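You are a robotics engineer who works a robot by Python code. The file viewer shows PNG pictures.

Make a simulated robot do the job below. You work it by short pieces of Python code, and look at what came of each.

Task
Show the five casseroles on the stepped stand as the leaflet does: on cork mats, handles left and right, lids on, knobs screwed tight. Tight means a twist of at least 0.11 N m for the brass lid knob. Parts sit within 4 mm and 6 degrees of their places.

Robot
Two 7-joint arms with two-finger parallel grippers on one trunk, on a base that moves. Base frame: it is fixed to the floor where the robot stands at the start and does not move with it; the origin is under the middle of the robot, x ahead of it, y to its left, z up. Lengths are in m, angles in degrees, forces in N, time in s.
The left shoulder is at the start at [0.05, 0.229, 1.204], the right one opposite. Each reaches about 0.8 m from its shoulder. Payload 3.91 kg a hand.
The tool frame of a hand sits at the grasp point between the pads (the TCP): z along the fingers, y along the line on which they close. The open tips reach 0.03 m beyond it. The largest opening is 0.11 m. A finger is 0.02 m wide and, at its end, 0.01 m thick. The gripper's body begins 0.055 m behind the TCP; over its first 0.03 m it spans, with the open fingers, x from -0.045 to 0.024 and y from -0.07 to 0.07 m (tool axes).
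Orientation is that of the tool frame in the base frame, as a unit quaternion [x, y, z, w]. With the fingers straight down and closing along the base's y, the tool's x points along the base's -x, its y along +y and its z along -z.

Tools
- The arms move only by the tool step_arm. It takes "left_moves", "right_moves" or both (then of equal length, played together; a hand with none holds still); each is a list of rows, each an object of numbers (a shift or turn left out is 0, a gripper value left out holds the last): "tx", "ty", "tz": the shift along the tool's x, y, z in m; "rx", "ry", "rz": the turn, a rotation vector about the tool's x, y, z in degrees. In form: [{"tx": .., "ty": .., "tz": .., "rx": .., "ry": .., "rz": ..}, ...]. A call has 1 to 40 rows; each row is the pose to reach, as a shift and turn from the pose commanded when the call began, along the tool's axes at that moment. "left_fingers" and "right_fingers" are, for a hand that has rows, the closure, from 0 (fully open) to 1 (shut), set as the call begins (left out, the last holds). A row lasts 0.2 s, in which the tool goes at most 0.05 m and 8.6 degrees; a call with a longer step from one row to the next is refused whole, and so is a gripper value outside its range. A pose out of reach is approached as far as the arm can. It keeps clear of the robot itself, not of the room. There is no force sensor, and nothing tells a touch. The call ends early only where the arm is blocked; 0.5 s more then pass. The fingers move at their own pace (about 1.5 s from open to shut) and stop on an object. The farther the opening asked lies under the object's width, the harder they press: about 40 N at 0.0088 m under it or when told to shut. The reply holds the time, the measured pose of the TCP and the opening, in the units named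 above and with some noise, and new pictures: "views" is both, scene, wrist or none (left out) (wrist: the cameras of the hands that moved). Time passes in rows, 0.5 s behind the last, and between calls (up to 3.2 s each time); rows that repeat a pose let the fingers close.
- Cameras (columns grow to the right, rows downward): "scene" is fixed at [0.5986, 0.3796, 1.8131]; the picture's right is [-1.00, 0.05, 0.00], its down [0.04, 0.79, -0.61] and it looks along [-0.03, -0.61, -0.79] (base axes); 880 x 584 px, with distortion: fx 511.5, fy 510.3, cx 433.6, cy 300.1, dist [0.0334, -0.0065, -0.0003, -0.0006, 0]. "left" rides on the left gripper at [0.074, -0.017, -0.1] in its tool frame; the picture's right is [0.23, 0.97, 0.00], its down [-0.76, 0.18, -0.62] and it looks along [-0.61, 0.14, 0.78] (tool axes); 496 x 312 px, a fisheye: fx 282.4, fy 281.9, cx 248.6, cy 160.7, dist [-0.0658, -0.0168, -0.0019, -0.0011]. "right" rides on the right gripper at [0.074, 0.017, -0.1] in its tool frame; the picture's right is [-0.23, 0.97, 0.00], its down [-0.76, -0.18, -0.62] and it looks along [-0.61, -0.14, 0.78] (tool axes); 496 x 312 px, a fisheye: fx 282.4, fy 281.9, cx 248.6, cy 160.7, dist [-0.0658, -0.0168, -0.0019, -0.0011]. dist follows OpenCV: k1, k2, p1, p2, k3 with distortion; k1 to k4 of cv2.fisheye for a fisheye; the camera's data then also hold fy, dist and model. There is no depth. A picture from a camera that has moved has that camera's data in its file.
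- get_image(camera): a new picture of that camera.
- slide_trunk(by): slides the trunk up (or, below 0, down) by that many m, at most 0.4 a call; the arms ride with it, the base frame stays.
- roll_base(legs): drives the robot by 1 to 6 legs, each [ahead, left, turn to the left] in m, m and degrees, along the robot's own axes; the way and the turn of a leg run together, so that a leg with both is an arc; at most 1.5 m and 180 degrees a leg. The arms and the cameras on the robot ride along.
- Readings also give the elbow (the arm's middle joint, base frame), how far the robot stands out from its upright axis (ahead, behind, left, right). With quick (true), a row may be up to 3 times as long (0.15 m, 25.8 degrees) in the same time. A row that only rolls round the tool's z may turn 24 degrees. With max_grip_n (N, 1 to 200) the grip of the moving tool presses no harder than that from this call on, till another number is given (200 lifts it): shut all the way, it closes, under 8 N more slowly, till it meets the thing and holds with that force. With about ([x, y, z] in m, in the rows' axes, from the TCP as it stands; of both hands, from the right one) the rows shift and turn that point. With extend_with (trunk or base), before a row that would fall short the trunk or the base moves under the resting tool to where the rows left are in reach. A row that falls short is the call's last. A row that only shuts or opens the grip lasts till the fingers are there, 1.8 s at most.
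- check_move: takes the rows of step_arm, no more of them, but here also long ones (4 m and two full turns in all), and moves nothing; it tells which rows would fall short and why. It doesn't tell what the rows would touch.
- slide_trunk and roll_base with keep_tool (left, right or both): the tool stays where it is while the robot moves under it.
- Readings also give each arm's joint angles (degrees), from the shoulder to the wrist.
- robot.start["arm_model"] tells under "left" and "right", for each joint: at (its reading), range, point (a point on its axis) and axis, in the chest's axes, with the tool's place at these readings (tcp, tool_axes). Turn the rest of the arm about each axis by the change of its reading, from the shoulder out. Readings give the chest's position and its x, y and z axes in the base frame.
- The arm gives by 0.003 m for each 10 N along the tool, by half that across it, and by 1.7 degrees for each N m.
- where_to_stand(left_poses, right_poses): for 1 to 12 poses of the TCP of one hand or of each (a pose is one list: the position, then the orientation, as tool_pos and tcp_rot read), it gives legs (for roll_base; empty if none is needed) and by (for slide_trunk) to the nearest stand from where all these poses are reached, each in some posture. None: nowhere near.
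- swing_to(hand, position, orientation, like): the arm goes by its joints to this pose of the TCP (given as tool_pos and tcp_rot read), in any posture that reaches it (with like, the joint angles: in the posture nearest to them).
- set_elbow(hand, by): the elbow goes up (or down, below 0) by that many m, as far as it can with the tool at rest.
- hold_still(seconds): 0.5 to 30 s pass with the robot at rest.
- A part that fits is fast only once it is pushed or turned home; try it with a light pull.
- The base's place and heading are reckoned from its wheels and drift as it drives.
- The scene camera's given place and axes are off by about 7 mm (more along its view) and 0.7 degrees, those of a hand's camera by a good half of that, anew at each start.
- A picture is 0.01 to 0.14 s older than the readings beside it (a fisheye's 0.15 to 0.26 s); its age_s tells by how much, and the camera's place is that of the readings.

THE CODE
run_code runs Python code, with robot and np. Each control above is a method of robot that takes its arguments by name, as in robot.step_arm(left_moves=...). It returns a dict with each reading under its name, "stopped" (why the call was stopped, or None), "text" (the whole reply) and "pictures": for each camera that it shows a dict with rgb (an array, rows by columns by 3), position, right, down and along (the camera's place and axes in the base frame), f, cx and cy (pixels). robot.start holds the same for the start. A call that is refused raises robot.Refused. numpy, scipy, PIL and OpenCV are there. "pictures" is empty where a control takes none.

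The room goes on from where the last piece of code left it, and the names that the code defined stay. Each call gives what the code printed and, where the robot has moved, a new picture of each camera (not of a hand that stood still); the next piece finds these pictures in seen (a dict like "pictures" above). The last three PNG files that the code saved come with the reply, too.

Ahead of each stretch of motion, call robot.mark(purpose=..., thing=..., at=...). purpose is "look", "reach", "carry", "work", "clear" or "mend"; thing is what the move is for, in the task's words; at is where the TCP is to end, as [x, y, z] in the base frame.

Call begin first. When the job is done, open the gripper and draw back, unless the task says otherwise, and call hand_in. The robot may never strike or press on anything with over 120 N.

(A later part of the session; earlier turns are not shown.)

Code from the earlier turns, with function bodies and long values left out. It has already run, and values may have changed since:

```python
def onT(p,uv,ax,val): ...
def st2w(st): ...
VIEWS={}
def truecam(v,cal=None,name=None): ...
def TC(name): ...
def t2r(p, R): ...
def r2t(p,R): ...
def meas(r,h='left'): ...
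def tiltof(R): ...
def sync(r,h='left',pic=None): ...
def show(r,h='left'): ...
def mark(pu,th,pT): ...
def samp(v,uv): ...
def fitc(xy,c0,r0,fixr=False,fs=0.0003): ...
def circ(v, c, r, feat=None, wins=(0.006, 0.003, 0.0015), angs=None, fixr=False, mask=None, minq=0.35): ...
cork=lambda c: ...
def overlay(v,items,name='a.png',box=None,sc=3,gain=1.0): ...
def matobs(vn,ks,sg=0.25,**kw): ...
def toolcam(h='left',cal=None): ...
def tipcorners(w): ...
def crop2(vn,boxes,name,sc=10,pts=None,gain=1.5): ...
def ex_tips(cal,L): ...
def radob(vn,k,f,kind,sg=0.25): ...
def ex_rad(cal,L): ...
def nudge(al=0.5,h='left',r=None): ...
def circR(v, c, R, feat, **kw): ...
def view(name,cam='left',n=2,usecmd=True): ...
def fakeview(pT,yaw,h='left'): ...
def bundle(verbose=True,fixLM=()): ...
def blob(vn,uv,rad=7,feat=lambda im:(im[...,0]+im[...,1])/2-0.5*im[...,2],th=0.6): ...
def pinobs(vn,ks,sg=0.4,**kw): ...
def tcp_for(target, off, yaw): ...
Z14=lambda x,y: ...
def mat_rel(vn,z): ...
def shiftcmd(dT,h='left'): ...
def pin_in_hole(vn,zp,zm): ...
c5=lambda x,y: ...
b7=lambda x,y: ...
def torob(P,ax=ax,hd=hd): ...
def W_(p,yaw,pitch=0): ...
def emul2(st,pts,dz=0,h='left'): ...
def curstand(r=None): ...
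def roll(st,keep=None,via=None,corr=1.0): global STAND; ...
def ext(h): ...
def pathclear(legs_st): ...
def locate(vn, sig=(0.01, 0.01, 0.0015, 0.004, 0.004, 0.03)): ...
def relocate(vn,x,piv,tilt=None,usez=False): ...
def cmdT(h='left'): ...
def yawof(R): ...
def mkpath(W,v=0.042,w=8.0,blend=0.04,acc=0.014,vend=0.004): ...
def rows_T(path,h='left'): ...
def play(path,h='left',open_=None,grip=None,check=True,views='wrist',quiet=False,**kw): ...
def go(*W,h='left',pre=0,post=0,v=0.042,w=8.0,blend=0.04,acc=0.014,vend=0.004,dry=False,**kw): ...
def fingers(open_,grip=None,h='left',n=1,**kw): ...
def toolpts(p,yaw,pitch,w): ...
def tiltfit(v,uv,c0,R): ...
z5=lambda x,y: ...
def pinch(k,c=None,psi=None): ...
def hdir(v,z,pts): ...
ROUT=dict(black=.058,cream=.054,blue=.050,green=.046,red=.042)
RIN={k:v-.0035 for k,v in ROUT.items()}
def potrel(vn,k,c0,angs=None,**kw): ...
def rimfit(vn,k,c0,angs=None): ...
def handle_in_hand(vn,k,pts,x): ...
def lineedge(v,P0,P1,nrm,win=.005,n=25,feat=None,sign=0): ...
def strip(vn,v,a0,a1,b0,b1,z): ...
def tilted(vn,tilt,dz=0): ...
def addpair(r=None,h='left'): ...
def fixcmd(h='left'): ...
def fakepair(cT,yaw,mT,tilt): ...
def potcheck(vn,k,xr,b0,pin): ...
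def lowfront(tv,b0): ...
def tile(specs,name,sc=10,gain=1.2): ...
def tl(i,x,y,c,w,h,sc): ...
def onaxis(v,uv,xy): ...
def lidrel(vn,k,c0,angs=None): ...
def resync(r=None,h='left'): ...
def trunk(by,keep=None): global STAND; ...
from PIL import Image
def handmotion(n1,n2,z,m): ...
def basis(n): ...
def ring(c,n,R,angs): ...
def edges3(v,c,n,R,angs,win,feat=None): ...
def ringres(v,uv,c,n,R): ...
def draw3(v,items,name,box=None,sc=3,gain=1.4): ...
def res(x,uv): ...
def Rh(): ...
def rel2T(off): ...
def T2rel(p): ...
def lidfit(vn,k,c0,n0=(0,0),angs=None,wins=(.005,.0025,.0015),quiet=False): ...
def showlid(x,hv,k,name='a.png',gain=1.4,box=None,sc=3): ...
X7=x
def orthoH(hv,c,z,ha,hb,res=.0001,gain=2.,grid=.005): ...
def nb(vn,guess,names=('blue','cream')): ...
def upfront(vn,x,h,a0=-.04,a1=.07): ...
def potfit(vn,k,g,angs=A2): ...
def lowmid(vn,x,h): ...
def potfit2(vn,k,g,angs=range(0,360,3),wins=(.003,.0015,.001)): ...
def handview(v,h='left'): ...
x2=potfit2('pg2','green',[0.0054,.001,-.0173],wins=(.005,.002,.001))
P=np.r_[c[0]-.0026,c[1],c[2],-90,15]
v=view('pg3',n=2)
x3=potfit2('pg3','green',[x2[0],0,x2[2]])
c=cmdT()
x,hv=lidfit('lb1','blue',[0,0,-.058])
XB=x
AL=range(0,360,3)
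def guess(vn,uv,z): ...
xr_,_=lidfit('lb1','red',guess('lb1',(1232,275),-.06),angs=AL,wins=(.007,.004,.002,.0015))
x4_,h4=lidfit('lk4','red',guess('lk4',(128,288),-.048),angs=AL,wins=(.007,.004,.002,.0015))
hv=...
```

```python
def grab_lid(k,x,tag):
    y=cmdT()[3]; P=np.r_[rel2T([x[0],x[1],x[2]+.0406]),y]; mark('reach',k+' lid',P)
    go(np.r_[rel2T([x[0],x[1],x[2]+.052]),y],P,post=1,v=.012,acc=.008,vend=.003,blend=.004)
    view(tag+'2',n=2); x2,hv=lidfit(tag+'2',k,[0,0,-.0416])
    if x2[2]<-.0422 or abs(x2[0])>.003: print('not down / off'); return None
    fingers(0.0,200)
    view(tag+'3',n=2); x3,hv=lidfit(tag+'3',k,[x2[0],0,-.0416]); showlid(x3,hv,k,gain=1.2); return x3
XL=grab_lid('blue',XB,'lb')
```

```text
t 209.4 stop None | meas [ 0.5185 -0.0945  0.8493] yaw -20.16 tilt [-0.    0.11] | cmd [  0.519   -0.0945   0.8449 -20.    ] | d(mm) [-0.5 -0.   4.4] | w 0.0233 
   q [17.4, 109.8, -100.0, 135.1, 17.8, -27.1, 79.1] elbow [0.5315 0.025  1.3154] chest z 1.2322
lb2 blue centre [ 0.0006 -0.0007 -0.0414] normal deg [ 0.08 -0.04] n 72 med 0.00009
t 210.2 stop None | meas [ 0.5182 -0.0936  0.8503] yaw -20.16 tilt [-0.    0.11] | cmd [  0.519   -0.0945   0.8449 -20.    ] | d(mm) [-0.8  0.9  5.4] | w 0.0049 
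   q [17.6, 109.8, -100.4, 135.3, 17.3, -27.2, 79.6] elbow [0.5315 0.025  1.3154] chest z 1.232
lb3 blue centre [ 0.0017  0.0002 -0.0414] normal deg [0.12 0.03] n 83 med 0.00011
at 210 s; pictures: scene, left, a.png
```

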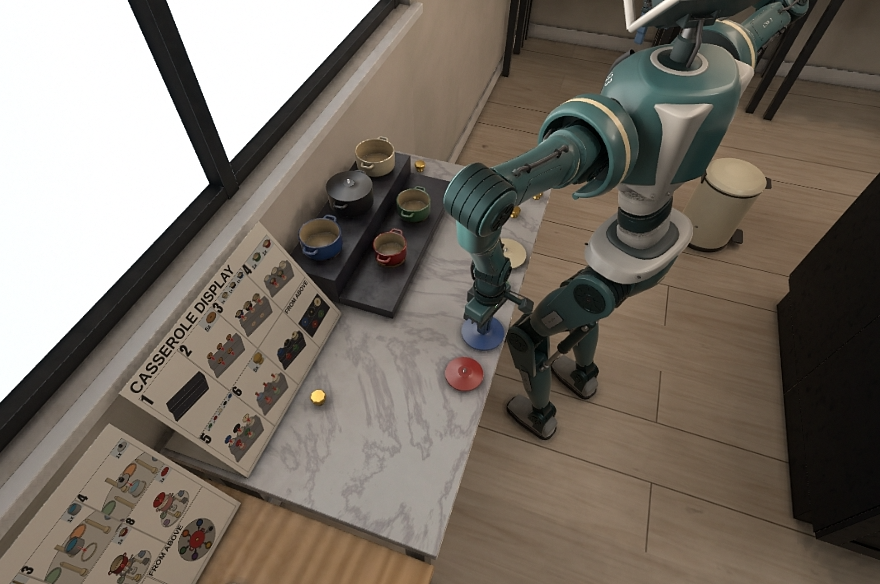

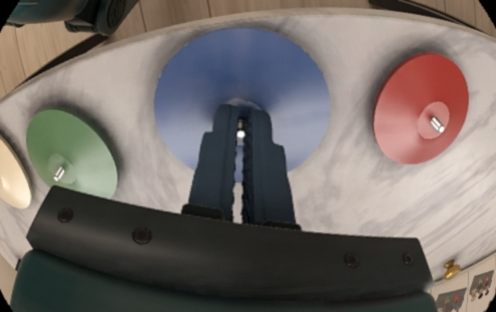

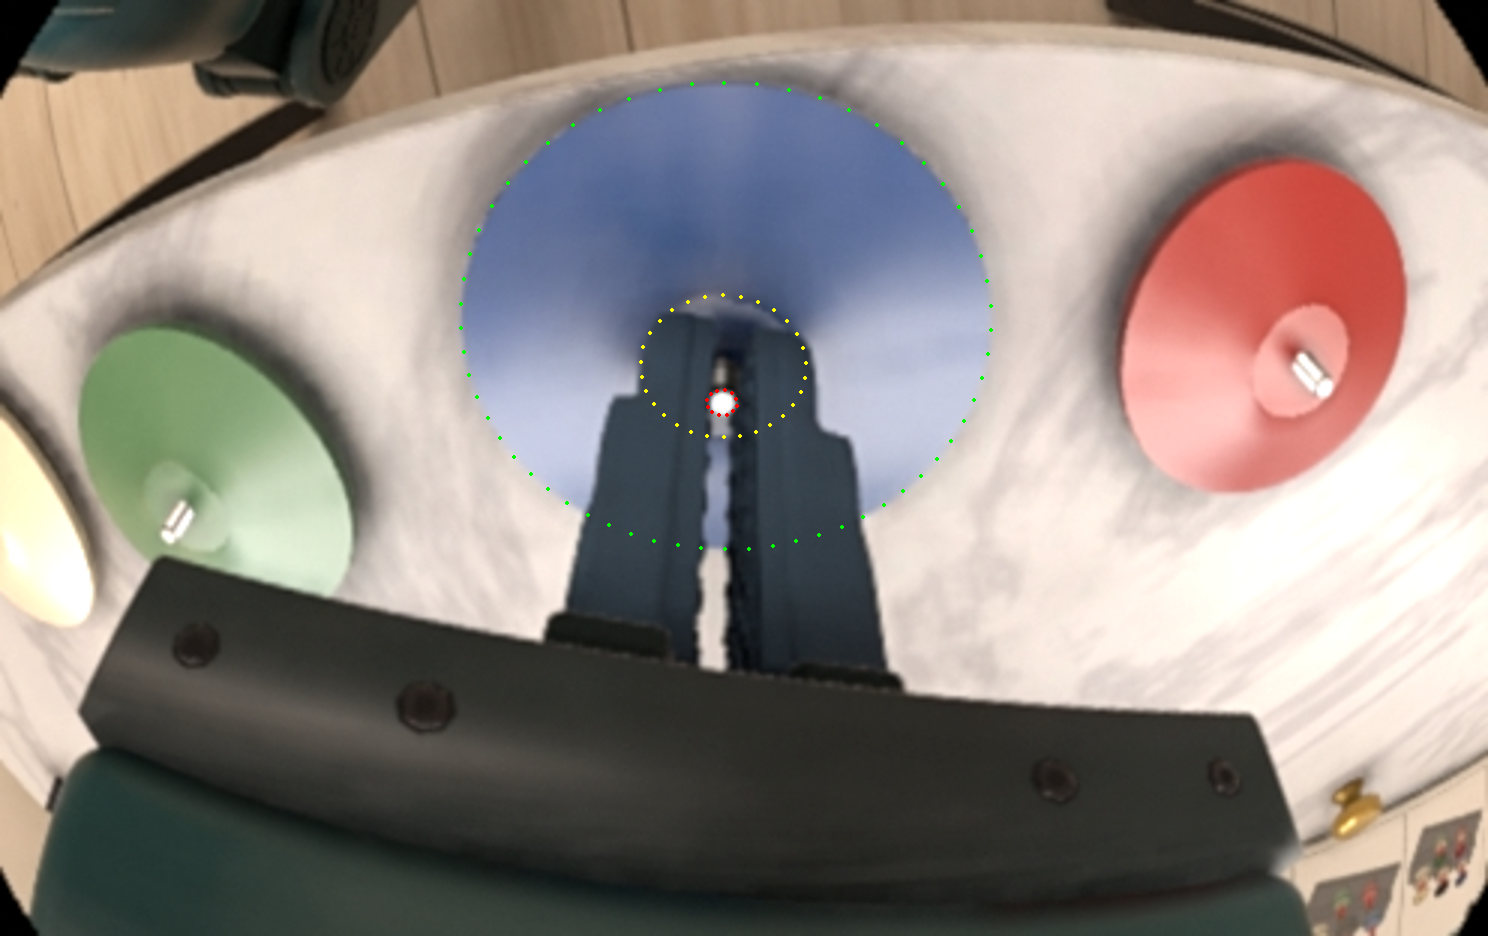

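```python
c=cmdT(); mark('carry','blue lid',[.948,-.149,.987])
go([c[0]+.002,c[1],.866,-20],[.60,-.10,.876,-14],[.665,-.108,.89,-8],post=0,v=.024,acc=.006,vend=.006,blend=.02)
view('lb4',n=2); x,hv=lidfit('lb4','blue',XL[:3],XL[3:]); showlid(x,hv,'blue',gain=1.2)
```

```text
t 212.6 stop None | meas [ 0.6654 -0.1077  0.8915] yaw -8.30 tilt [-0.1  -0.13] | cmd [ 0.665 -0.108  0.89  -8.   ] | d(mm) [0.4 0.3 1.5] | w 0.0045 
   q [-3.1, 115.0, -55.8, 123.5, 80.5, -27.9, 46.7] elbow [ 0.57   -0.0081  1.3482] chest z 1.2336
lb4 blue centre [ 0.0015  0.0001 -0.0416] normal deg [-0.78 -0.08] n 91 med 0.00006
at 213 s; pictures: scene, left, a.png
```

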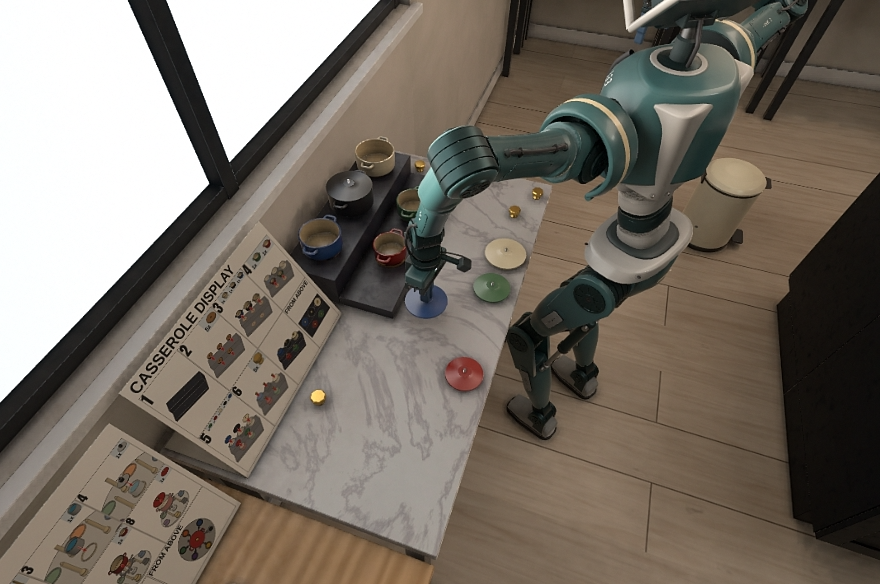

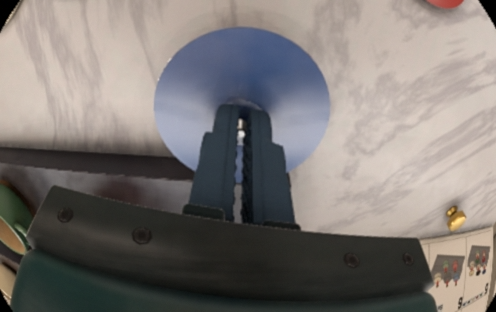

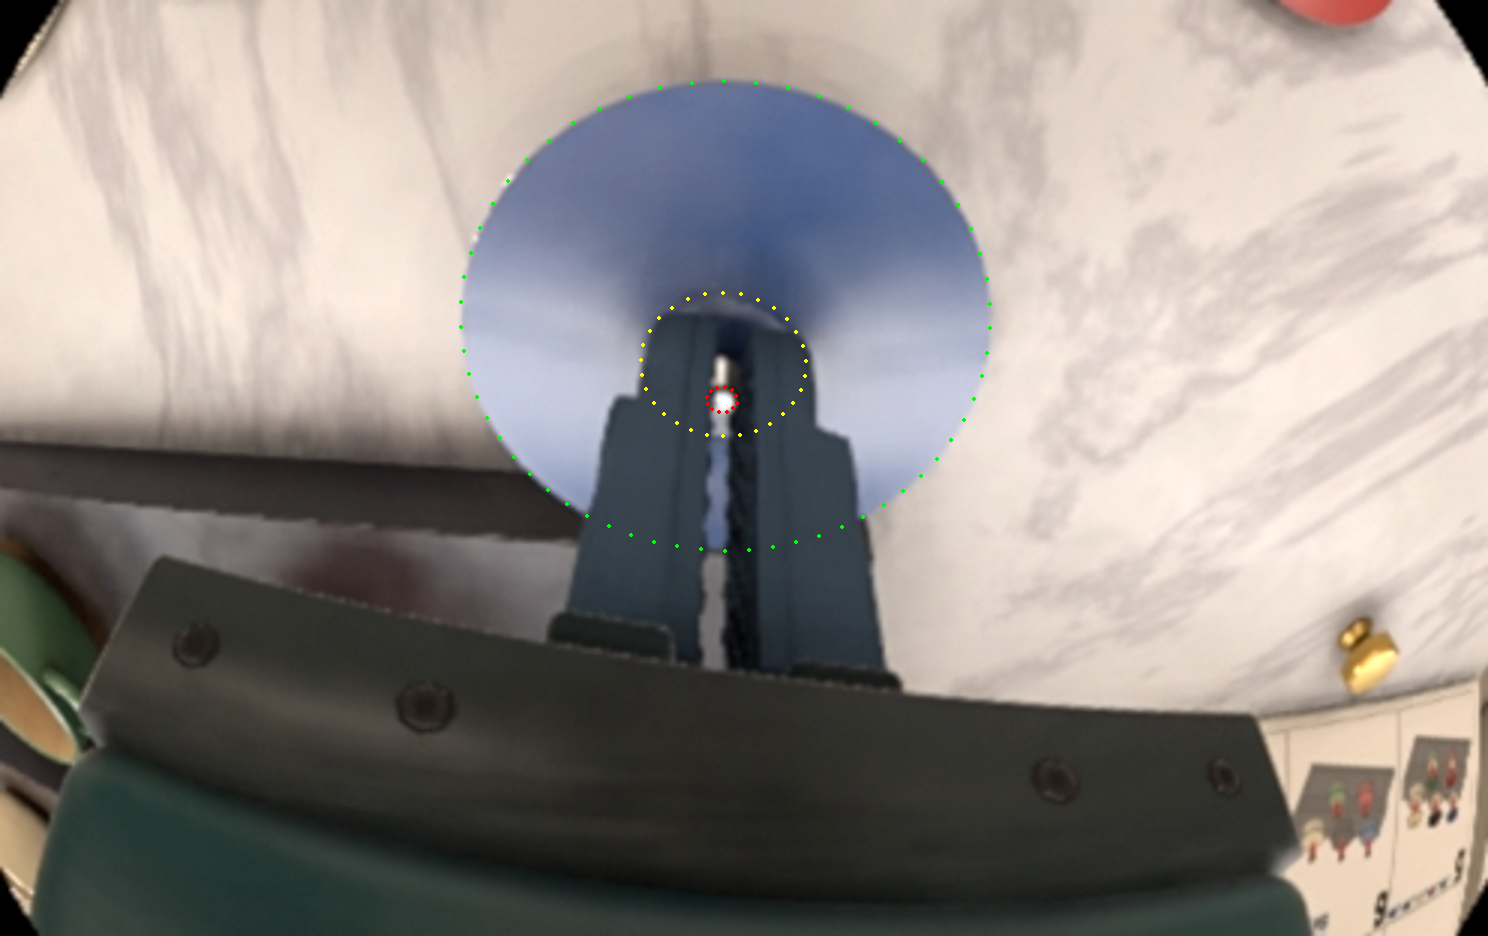

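```python
go([.75,-.12,.965,-3],[.84,-.135,1.015,0],[.9472,-.149,1.015,0],[.9472,-.149,1.002,0],post=1,v=.026,acc=.006,vend=.003)
```

```text
t 216.6 stop None | meas [ 0.9468 -0.1475  1.0019] yaw -0.04 tilt [ 0.05 -0.22] | cmd [ 0.9472 -0.149   1.002   0.    ] | d(mm) [-0.4  1.5 -0.1] | w 0.0045 
   q [-57.6, 121.6, 21.5, 62.3, 126.4, -65.3, 14.1] elbow [ 0.6713 -0.0943  1.3056] chest z 1.2308
at 217 s; pictures: scene, left
```

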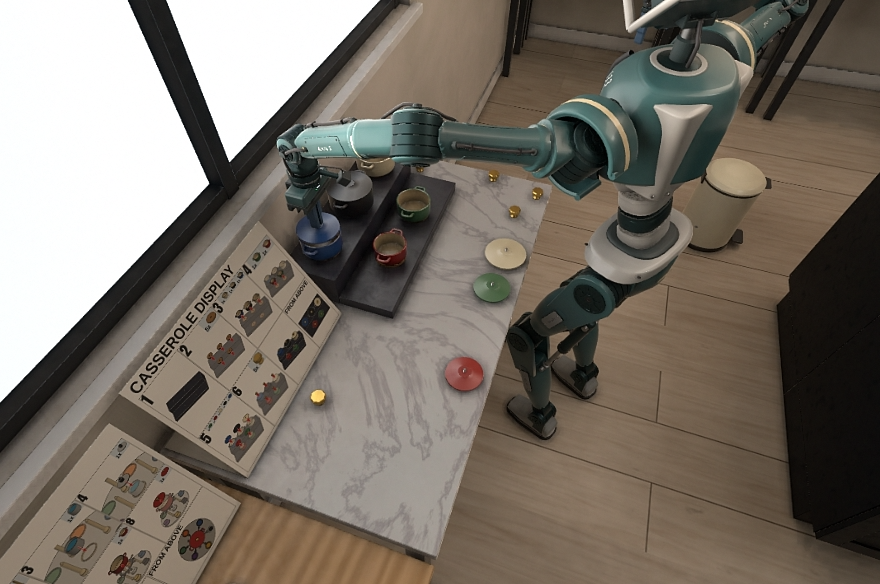

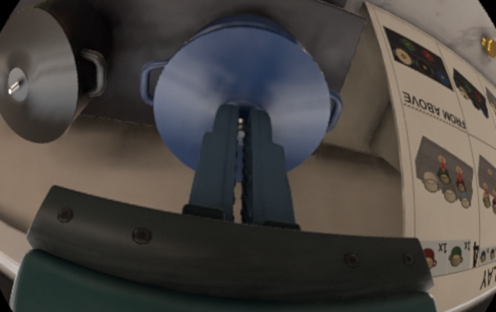

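```python
view('lb5',n=4); XL,hv=lidfit('lb5','blue',x[:3],x[3:]); showlid(XL,hv,'blue',gain=1.8)
def handles(vn,k,zrim,name='b.png',c=(0,0)):
    hv=handview(VIEWS[vn]); R=ROUT[k]+.01
    Image.fromarray(np.hstack([np.array(orthoH(hv,[c[0],c[1]+s*R,0],zrim-.006,.025,.0175,gain=1.8))[:500,:350] for s in (1,-1)])).save(name)
xk,_=lidfit('lb5','black',[-.002,-.166,-.047],angs=range(0,360,3),wins=(.006,.003,.0015))
print('expected blue rim',xk[:3]+[.0036-.0025,.1665,-.0116])
handles('lb5','blue',xk[2]-.0132+.0016)
```

```text
lb5 blue centre [ 0.0015  0.0002 -0.0412] normal deg [0.68 0.25] n 82 med 0.00010
lb5 black centre [-0.0007 -0.1666 -0.0496] normal deg [ 0.65 -0.14] n 73 med 0.00013
expected blue rim [ 0.0004 -0.0001 -0.0612]
at 217 s; pictures: a.png, b.png
```

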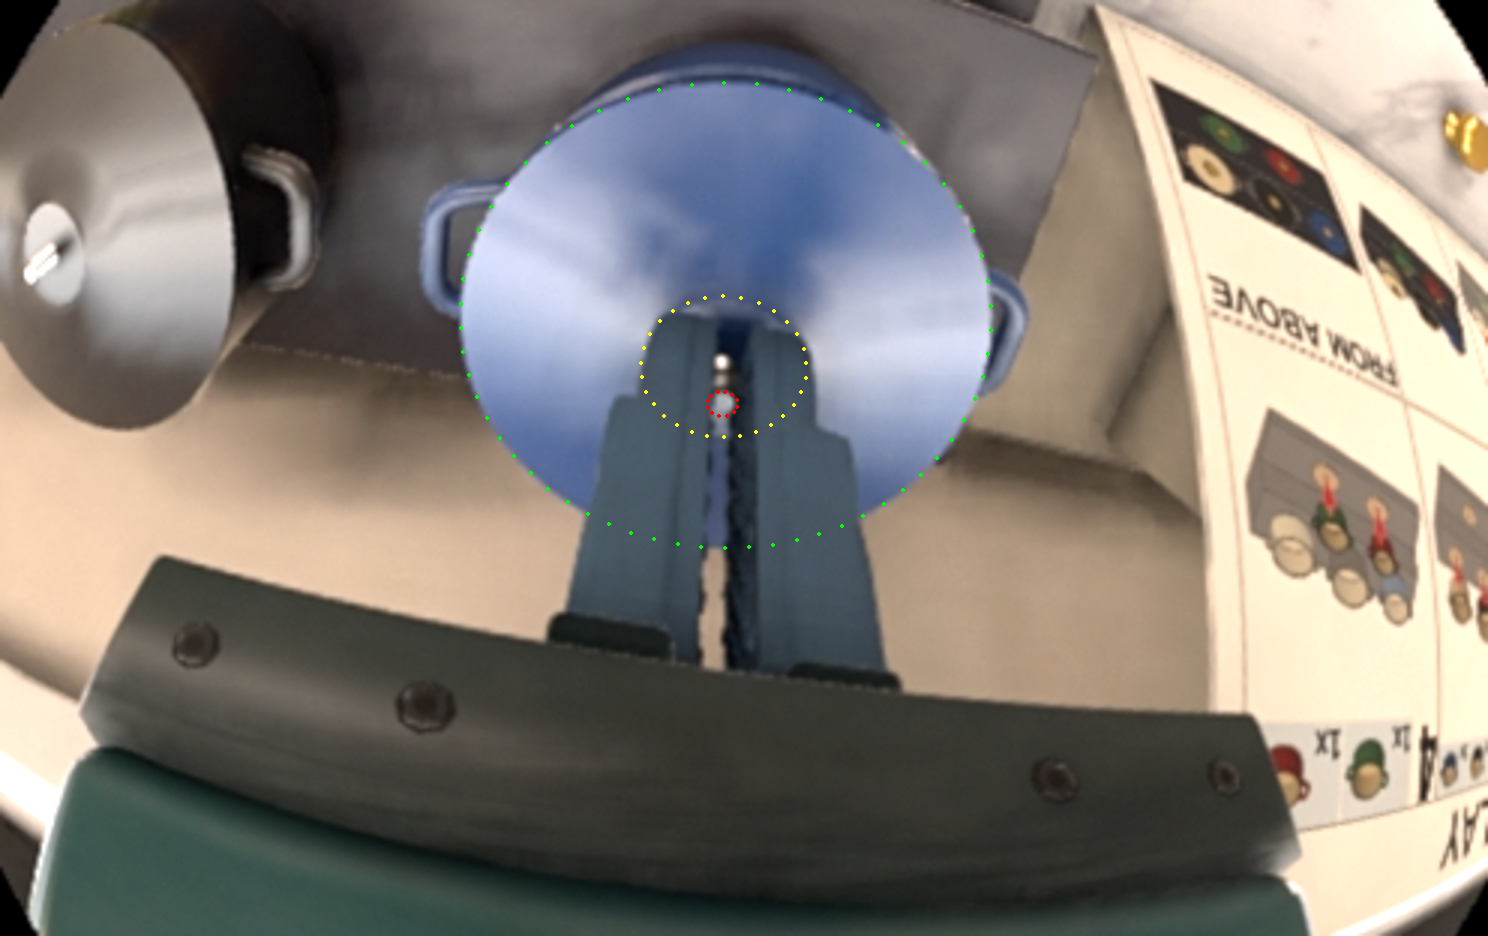

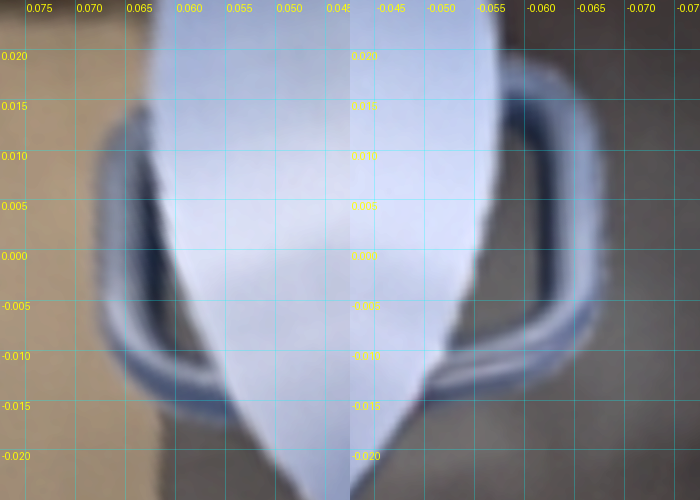

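```python
def set_lid(k,da,db,dz,tag,x,pitch=0):
    c=cmdT(); P=np.r_[rel2T([da,db,dz]),c[3],pitch]; mark('carry',k+' lid',P)
    go(np.r_[P[:2],c[2]-.005,c[3],pitch],P,post=2,v=.005,acc=.004,vend=.002,blend=.002)
    view(tag,n=4); x,hv=lidfit(tag,k,x[:3],x[3:]); showlid(x,hv,k,gain=1.8); return x
XL=set_lid('blue',-.0009,-.0005,-.0148,'lb6',XL)
xk,_=lidfit('lb6','black',[0,-.166,-.036],angs=range(0,360,3),wins=(.004,.002,.0015)); print('black minus blue lid z',xk[2]-XL[2])
handles('lb6','blue',XL[2]-.0065)
```

```text
t 217.9 stop None | meas [ 0.9471 -0.1503  0.9881] yaw -0.04 tilt [ 0.02 -0.11] | cmd [ 0.9463 -0.1495  0.9872  0.    ] | d(mm) [ 0.8 -0.8  0.9] | w 0.0045 
   q [-59.7, 121.7, 21.9, 62.4, 126.6, -63.5, 14.3] elbow [ 0.6761 -0.0973  1.3003] chest z 1.2308
lb6 blue centre [ 0.0016  0.0002 -0.0411] normal deg [ 0.88 -0.05] n 89 med 0.00007
lb6 black centre [ 0.001  -0.1662 -0.0363] normal deg [ 0.17 -0.1 ] n 69 med 0.00007
black minus blue lid z 0.004782450566266701
at 218 s; pictures: scene, left, a.png, b.png
```

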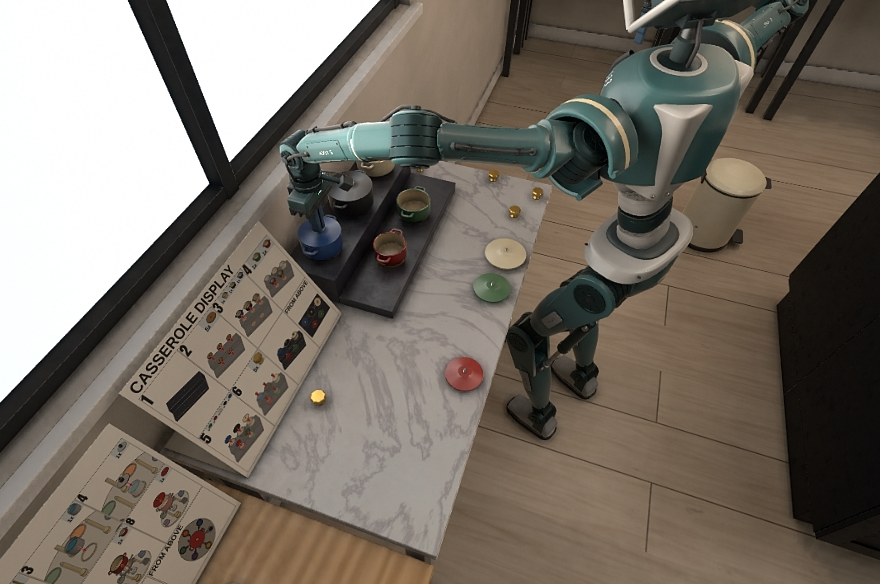

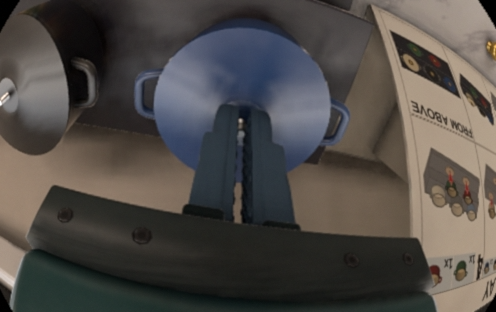

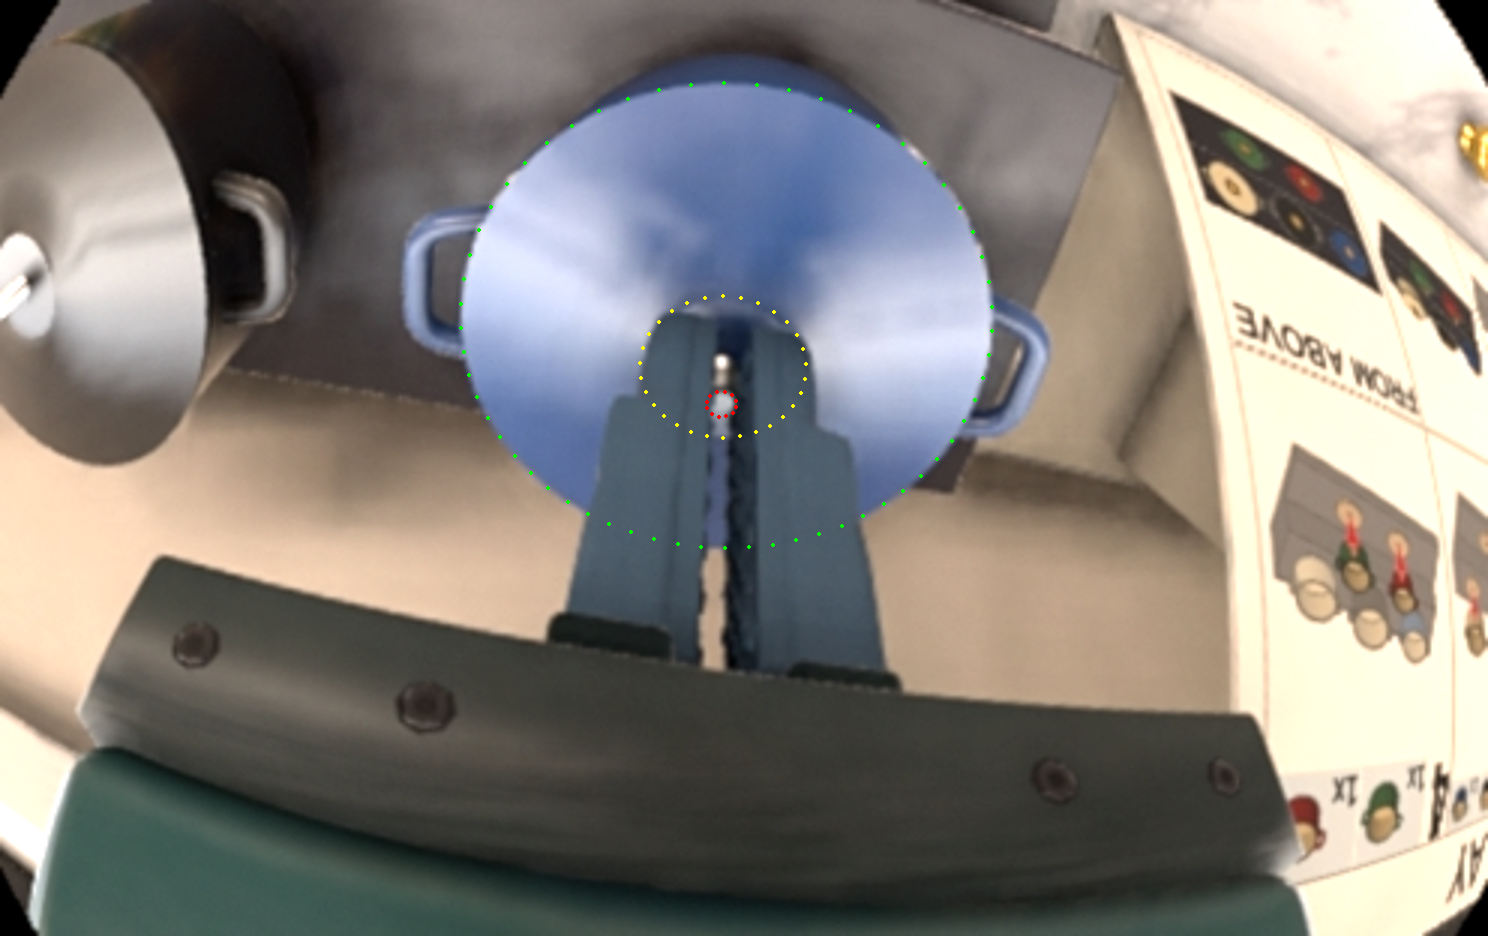

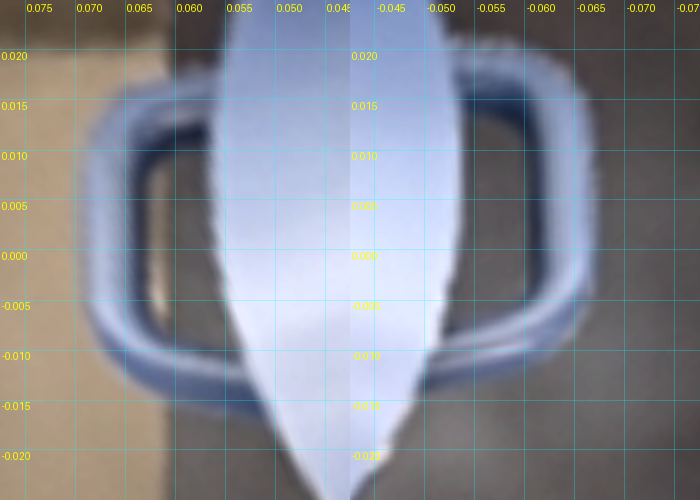

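```python
def release_lid(k,tag,x):
    c=cmdT(); mark('clear',k+' lid',[c[0],c[1],c[2]+.03])
    play(np.array([np.r_[c,0]+[0,0,z,0,0] for z in (.0005,.001,.002,.004)]),open_=.024,quiet=True)
    view(tag,n=4); x,hv=lidfit(tag,k,x[:3]-[0,0,.002],x[3:]); showlid(x,hv,k,gain=1.8); return x
XL=release_lid('blue','lb7',XL)
xk,_=lidfit('lb7','black',[0,-.166,-.038],angs=range(0,360,3),wins=(.004,.002,.0015)); print('black minus blue lid z',xk[2]-XL[2])
handles('lb7','blue',XL[2]-.0065)
c=cmdT()
go([c[0],c[1],1.025,0],[.80,-.08,1.0,-6],[.62,.01,.90,-17],[.529,.027,.876,-20],[.529,.027,.866,-20],post=0,dry=True)
```

```text
lb7 blue centre [ 0.0028  0.0017 -0.0428] normal deg [ 0.6  -0.25] n 82 med 0.00006
lb7 black centre [ 0.0022 -0.1666 -0.0381] normal deg [ 0.13 -0.04] n 71 med 0.00007
black minus blue lid z 0.004698705019366818
15 every row is in reach
at 219 s; pictures: scene, left, a.png, b.png
```

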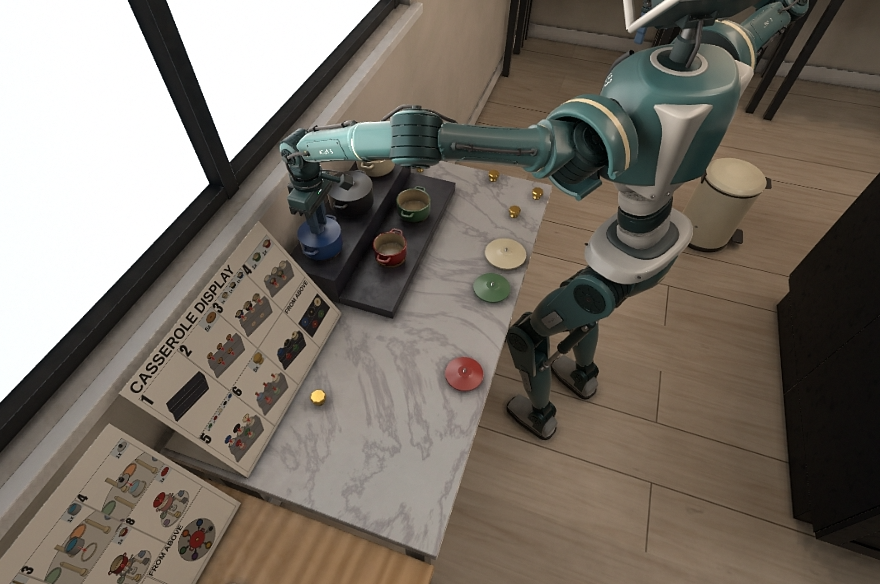

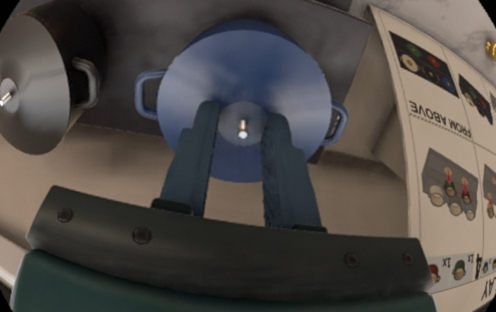

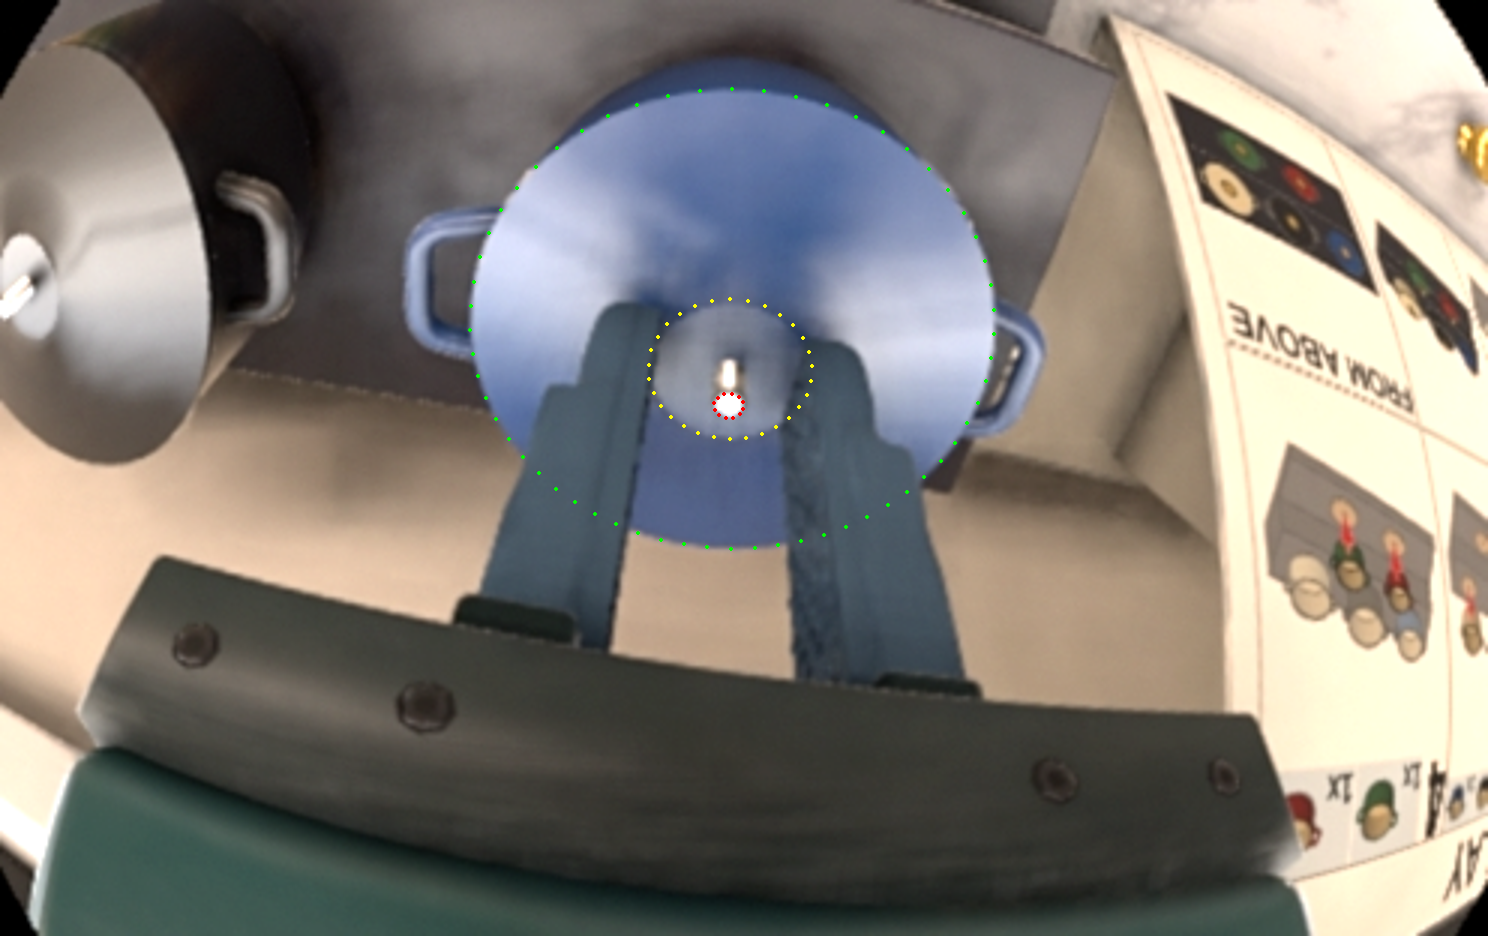

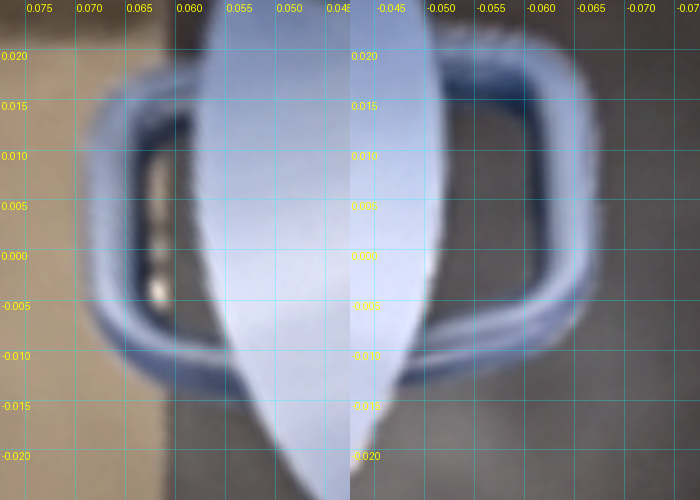

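```python
def zoom(vn,box,sc,gain=2.0,gamma=.7): 
    im=np.clip((VIEWS[vn]['rgb']/255.)**gamma*gain*255,0,255).astype(np.uint8); return np.array(Image.fromarray(im).crop(box).resize(((box[2]-box[0])*sc,(box[3]-box[1])*sc),Image.BICUBIC))
Image.fromarray(np.hstack([zoom('pg1',(430,100,496,200),9,1.6),zoom('pr1',(400,170,466,270),9,1.6)])).save('a.png')
Image.fromarray(np.hstack([zoom('lb5',(40,20,116,130),8,1.6),zoom('lk6',(104,20,180,130),8,1.6)])).save('b.png')
s=view('sP',cam='scene',n=8); Image.fromarray(np.hstack([zoom('sP',(290,160,385,270),8,1.5),zoom('sN',(290,160,385,270),8,1.5)])).save('c.png')
```

```text
at 219 s; pictures: a.png, b.png, c.png
```

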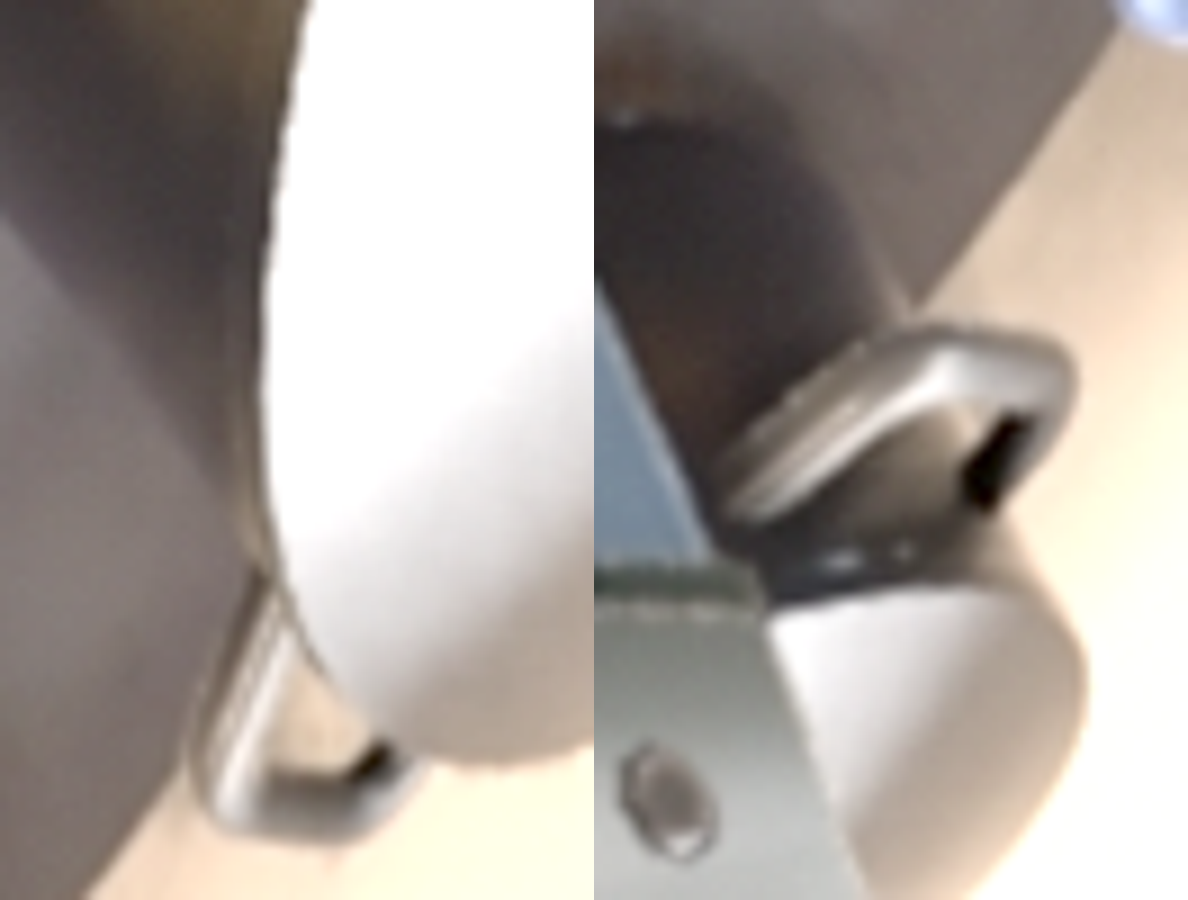

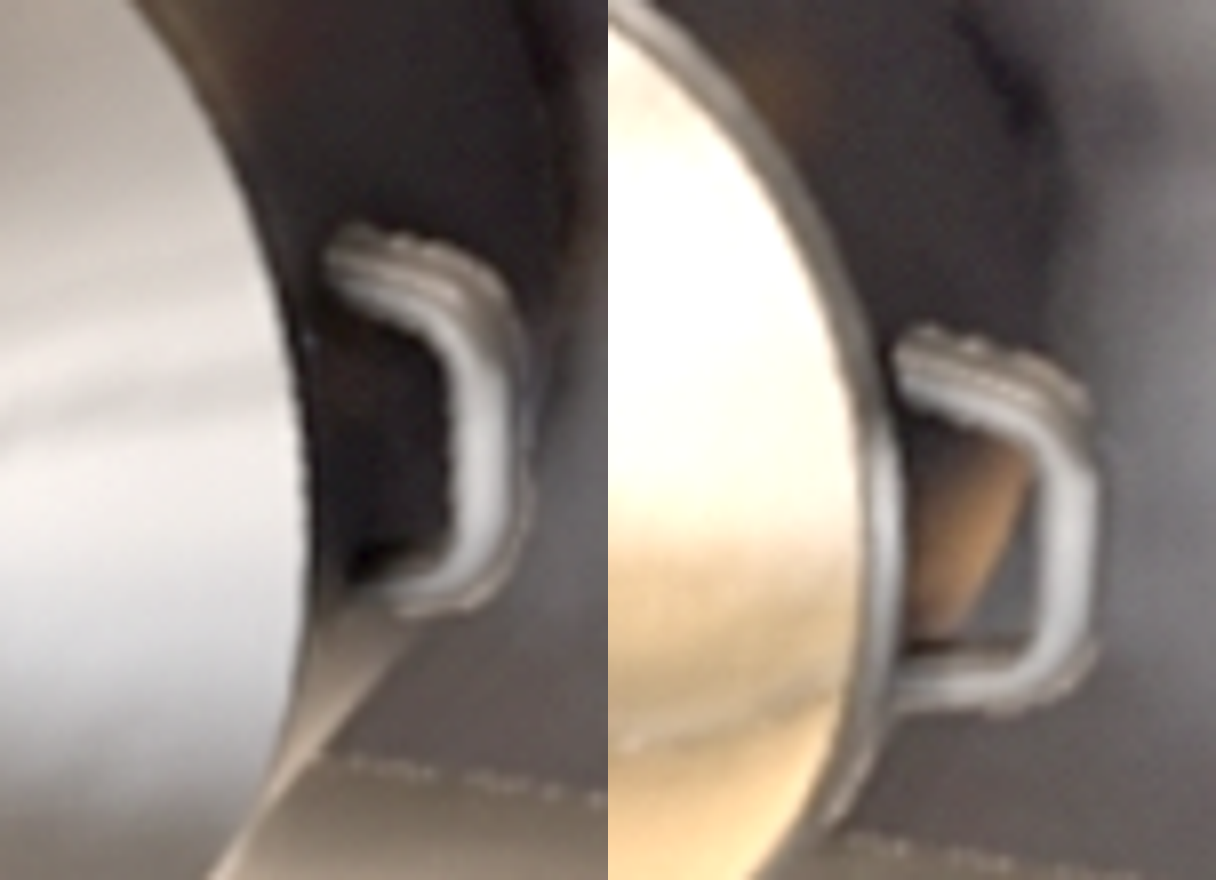

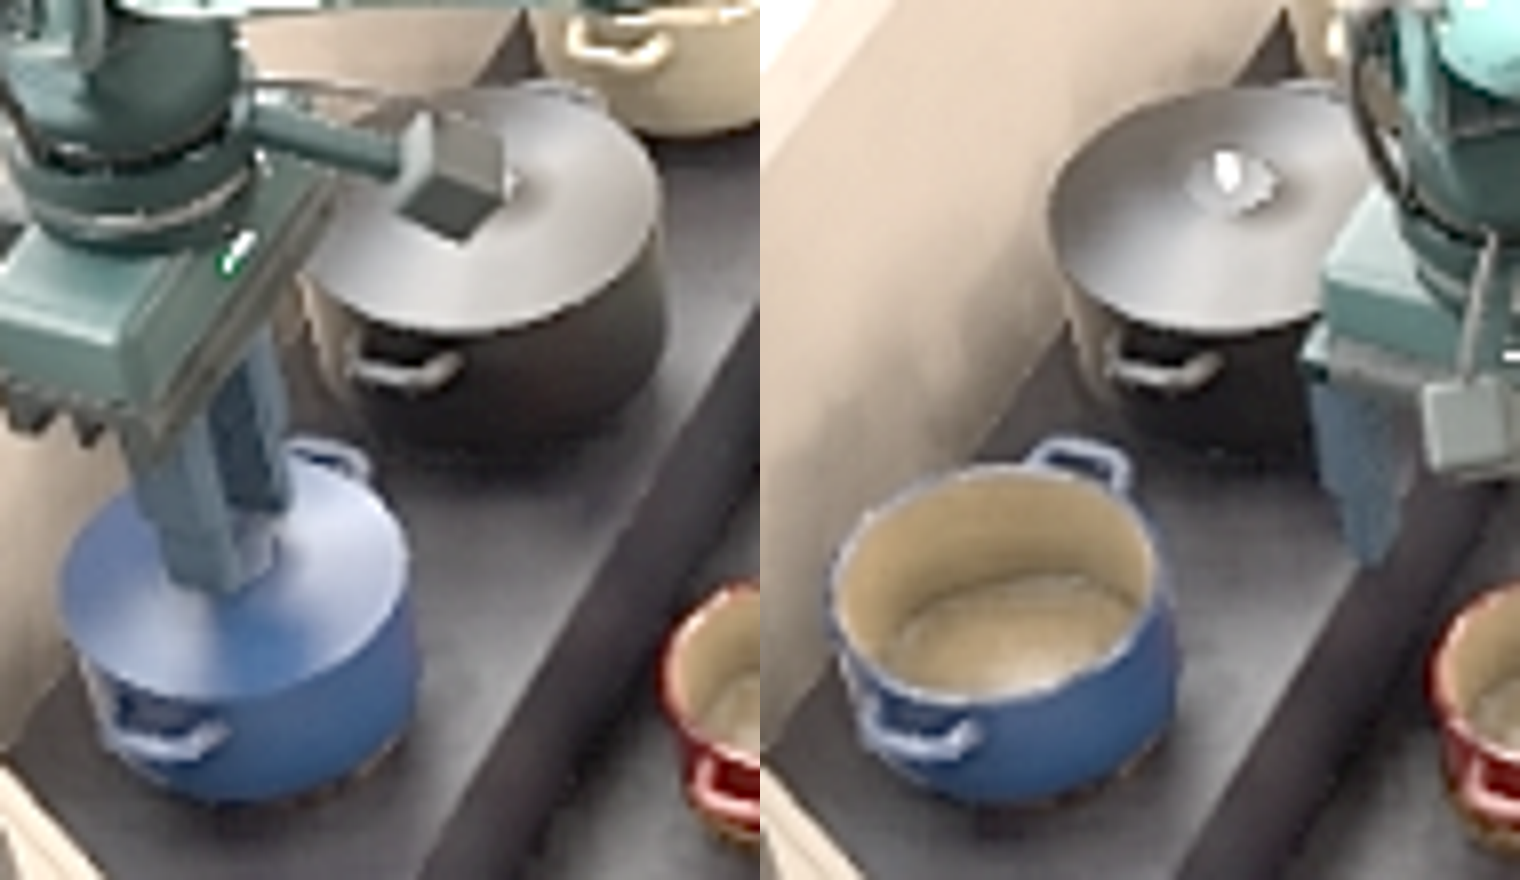

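```python
c=cmdT(); mark('reach','red lid',[.529,.027,.85])
go([c[0],c[1],1.025,0],[.80,-.08,1.0,-6],[.62,.01,.90,-17],[.529,.027,.876,-20],[.529,.027,.866,-20],post=0)
```

```text
t 223.2 stop None | meas [0.5266 0.0282 0.8669] yaw -20.01 tilt [0.22 0.24] | cmd [  0.529   0.027   0.866 -20.   ] | d(mm) [-2.4  1.2  0.9] | w 0.0233 
   q [5.8, 117.2, -100.3, 118.3, 110.1, 3.7, -16.2] elbow [0.5387 0.0089 1.3557] chest z 1.2325
at 223 s; pictures: scene, left
```

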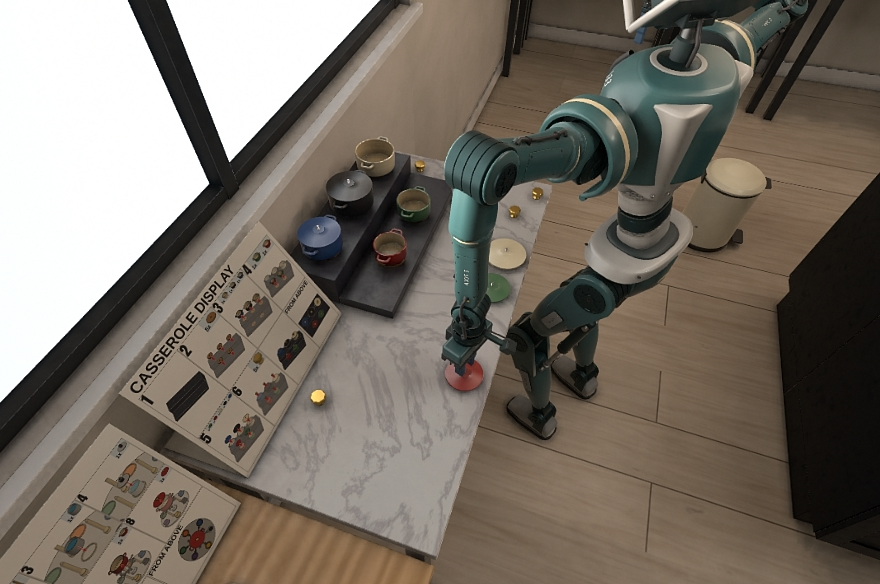

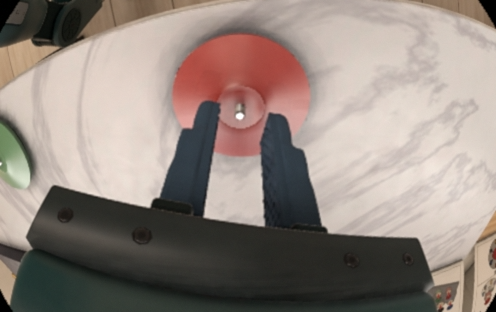

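```python
view('lr1',n=2); x,hv=lidfit('lr1','red',[0,0,-.058]); print(rel2T(x[:3]), r2t(*VIEWS['lr1']['read'])[0])
XL=grab_lid('red',x,'lr')
```

```text
lr1 red centre [ 0.0006 -0.0008 -0.0581] normal deg [0.92 0.14] n 84 med 0.00010
[0.5293 0.026  0.8079] [0.5292 0.0266 0.8665]
t 224.2 stop None | meas [0.5284 0.0266 0.8499] yaw -20.01 tilt [0.22 0.24] | cmd [  0.5293   0.026    0.8485 -20.    ] | d(mm) [-1.   0.6  1.4] | w 0.0233 
   q [-3.1, 113.2, -94.4, 116.4, 113.3, 7.9, -16.6] elbow [0.5579 0.0056 1.3364] chest z 1.2329
lr2 red centre [-0.0005  0.0005 -0.0415] normal deg [-0.28  0.37] n 81 med 0.00011
t 225.0 stop None | meas [0.5286 0.026  0.8487] yaw -20.01 tilt [0.11 0.12] | cmd [  0.5293   0.026    0.8485 -20.    ] | d(mm) [-0.8 -0.1  0.2] | w 0.0047 
   q [-2.8, 113.3, -94.5, 116.4, 113.0, 7.6, -16.4] elbow [0.559  0.0048 1.338 ] chest z 1.2328
lr3 red centre [-0.0008  0.0002 -0.0415] normal deg [0.21 0.11] n 88 med 0.00011
at 225 s; pictures: scene, left, a.png
```

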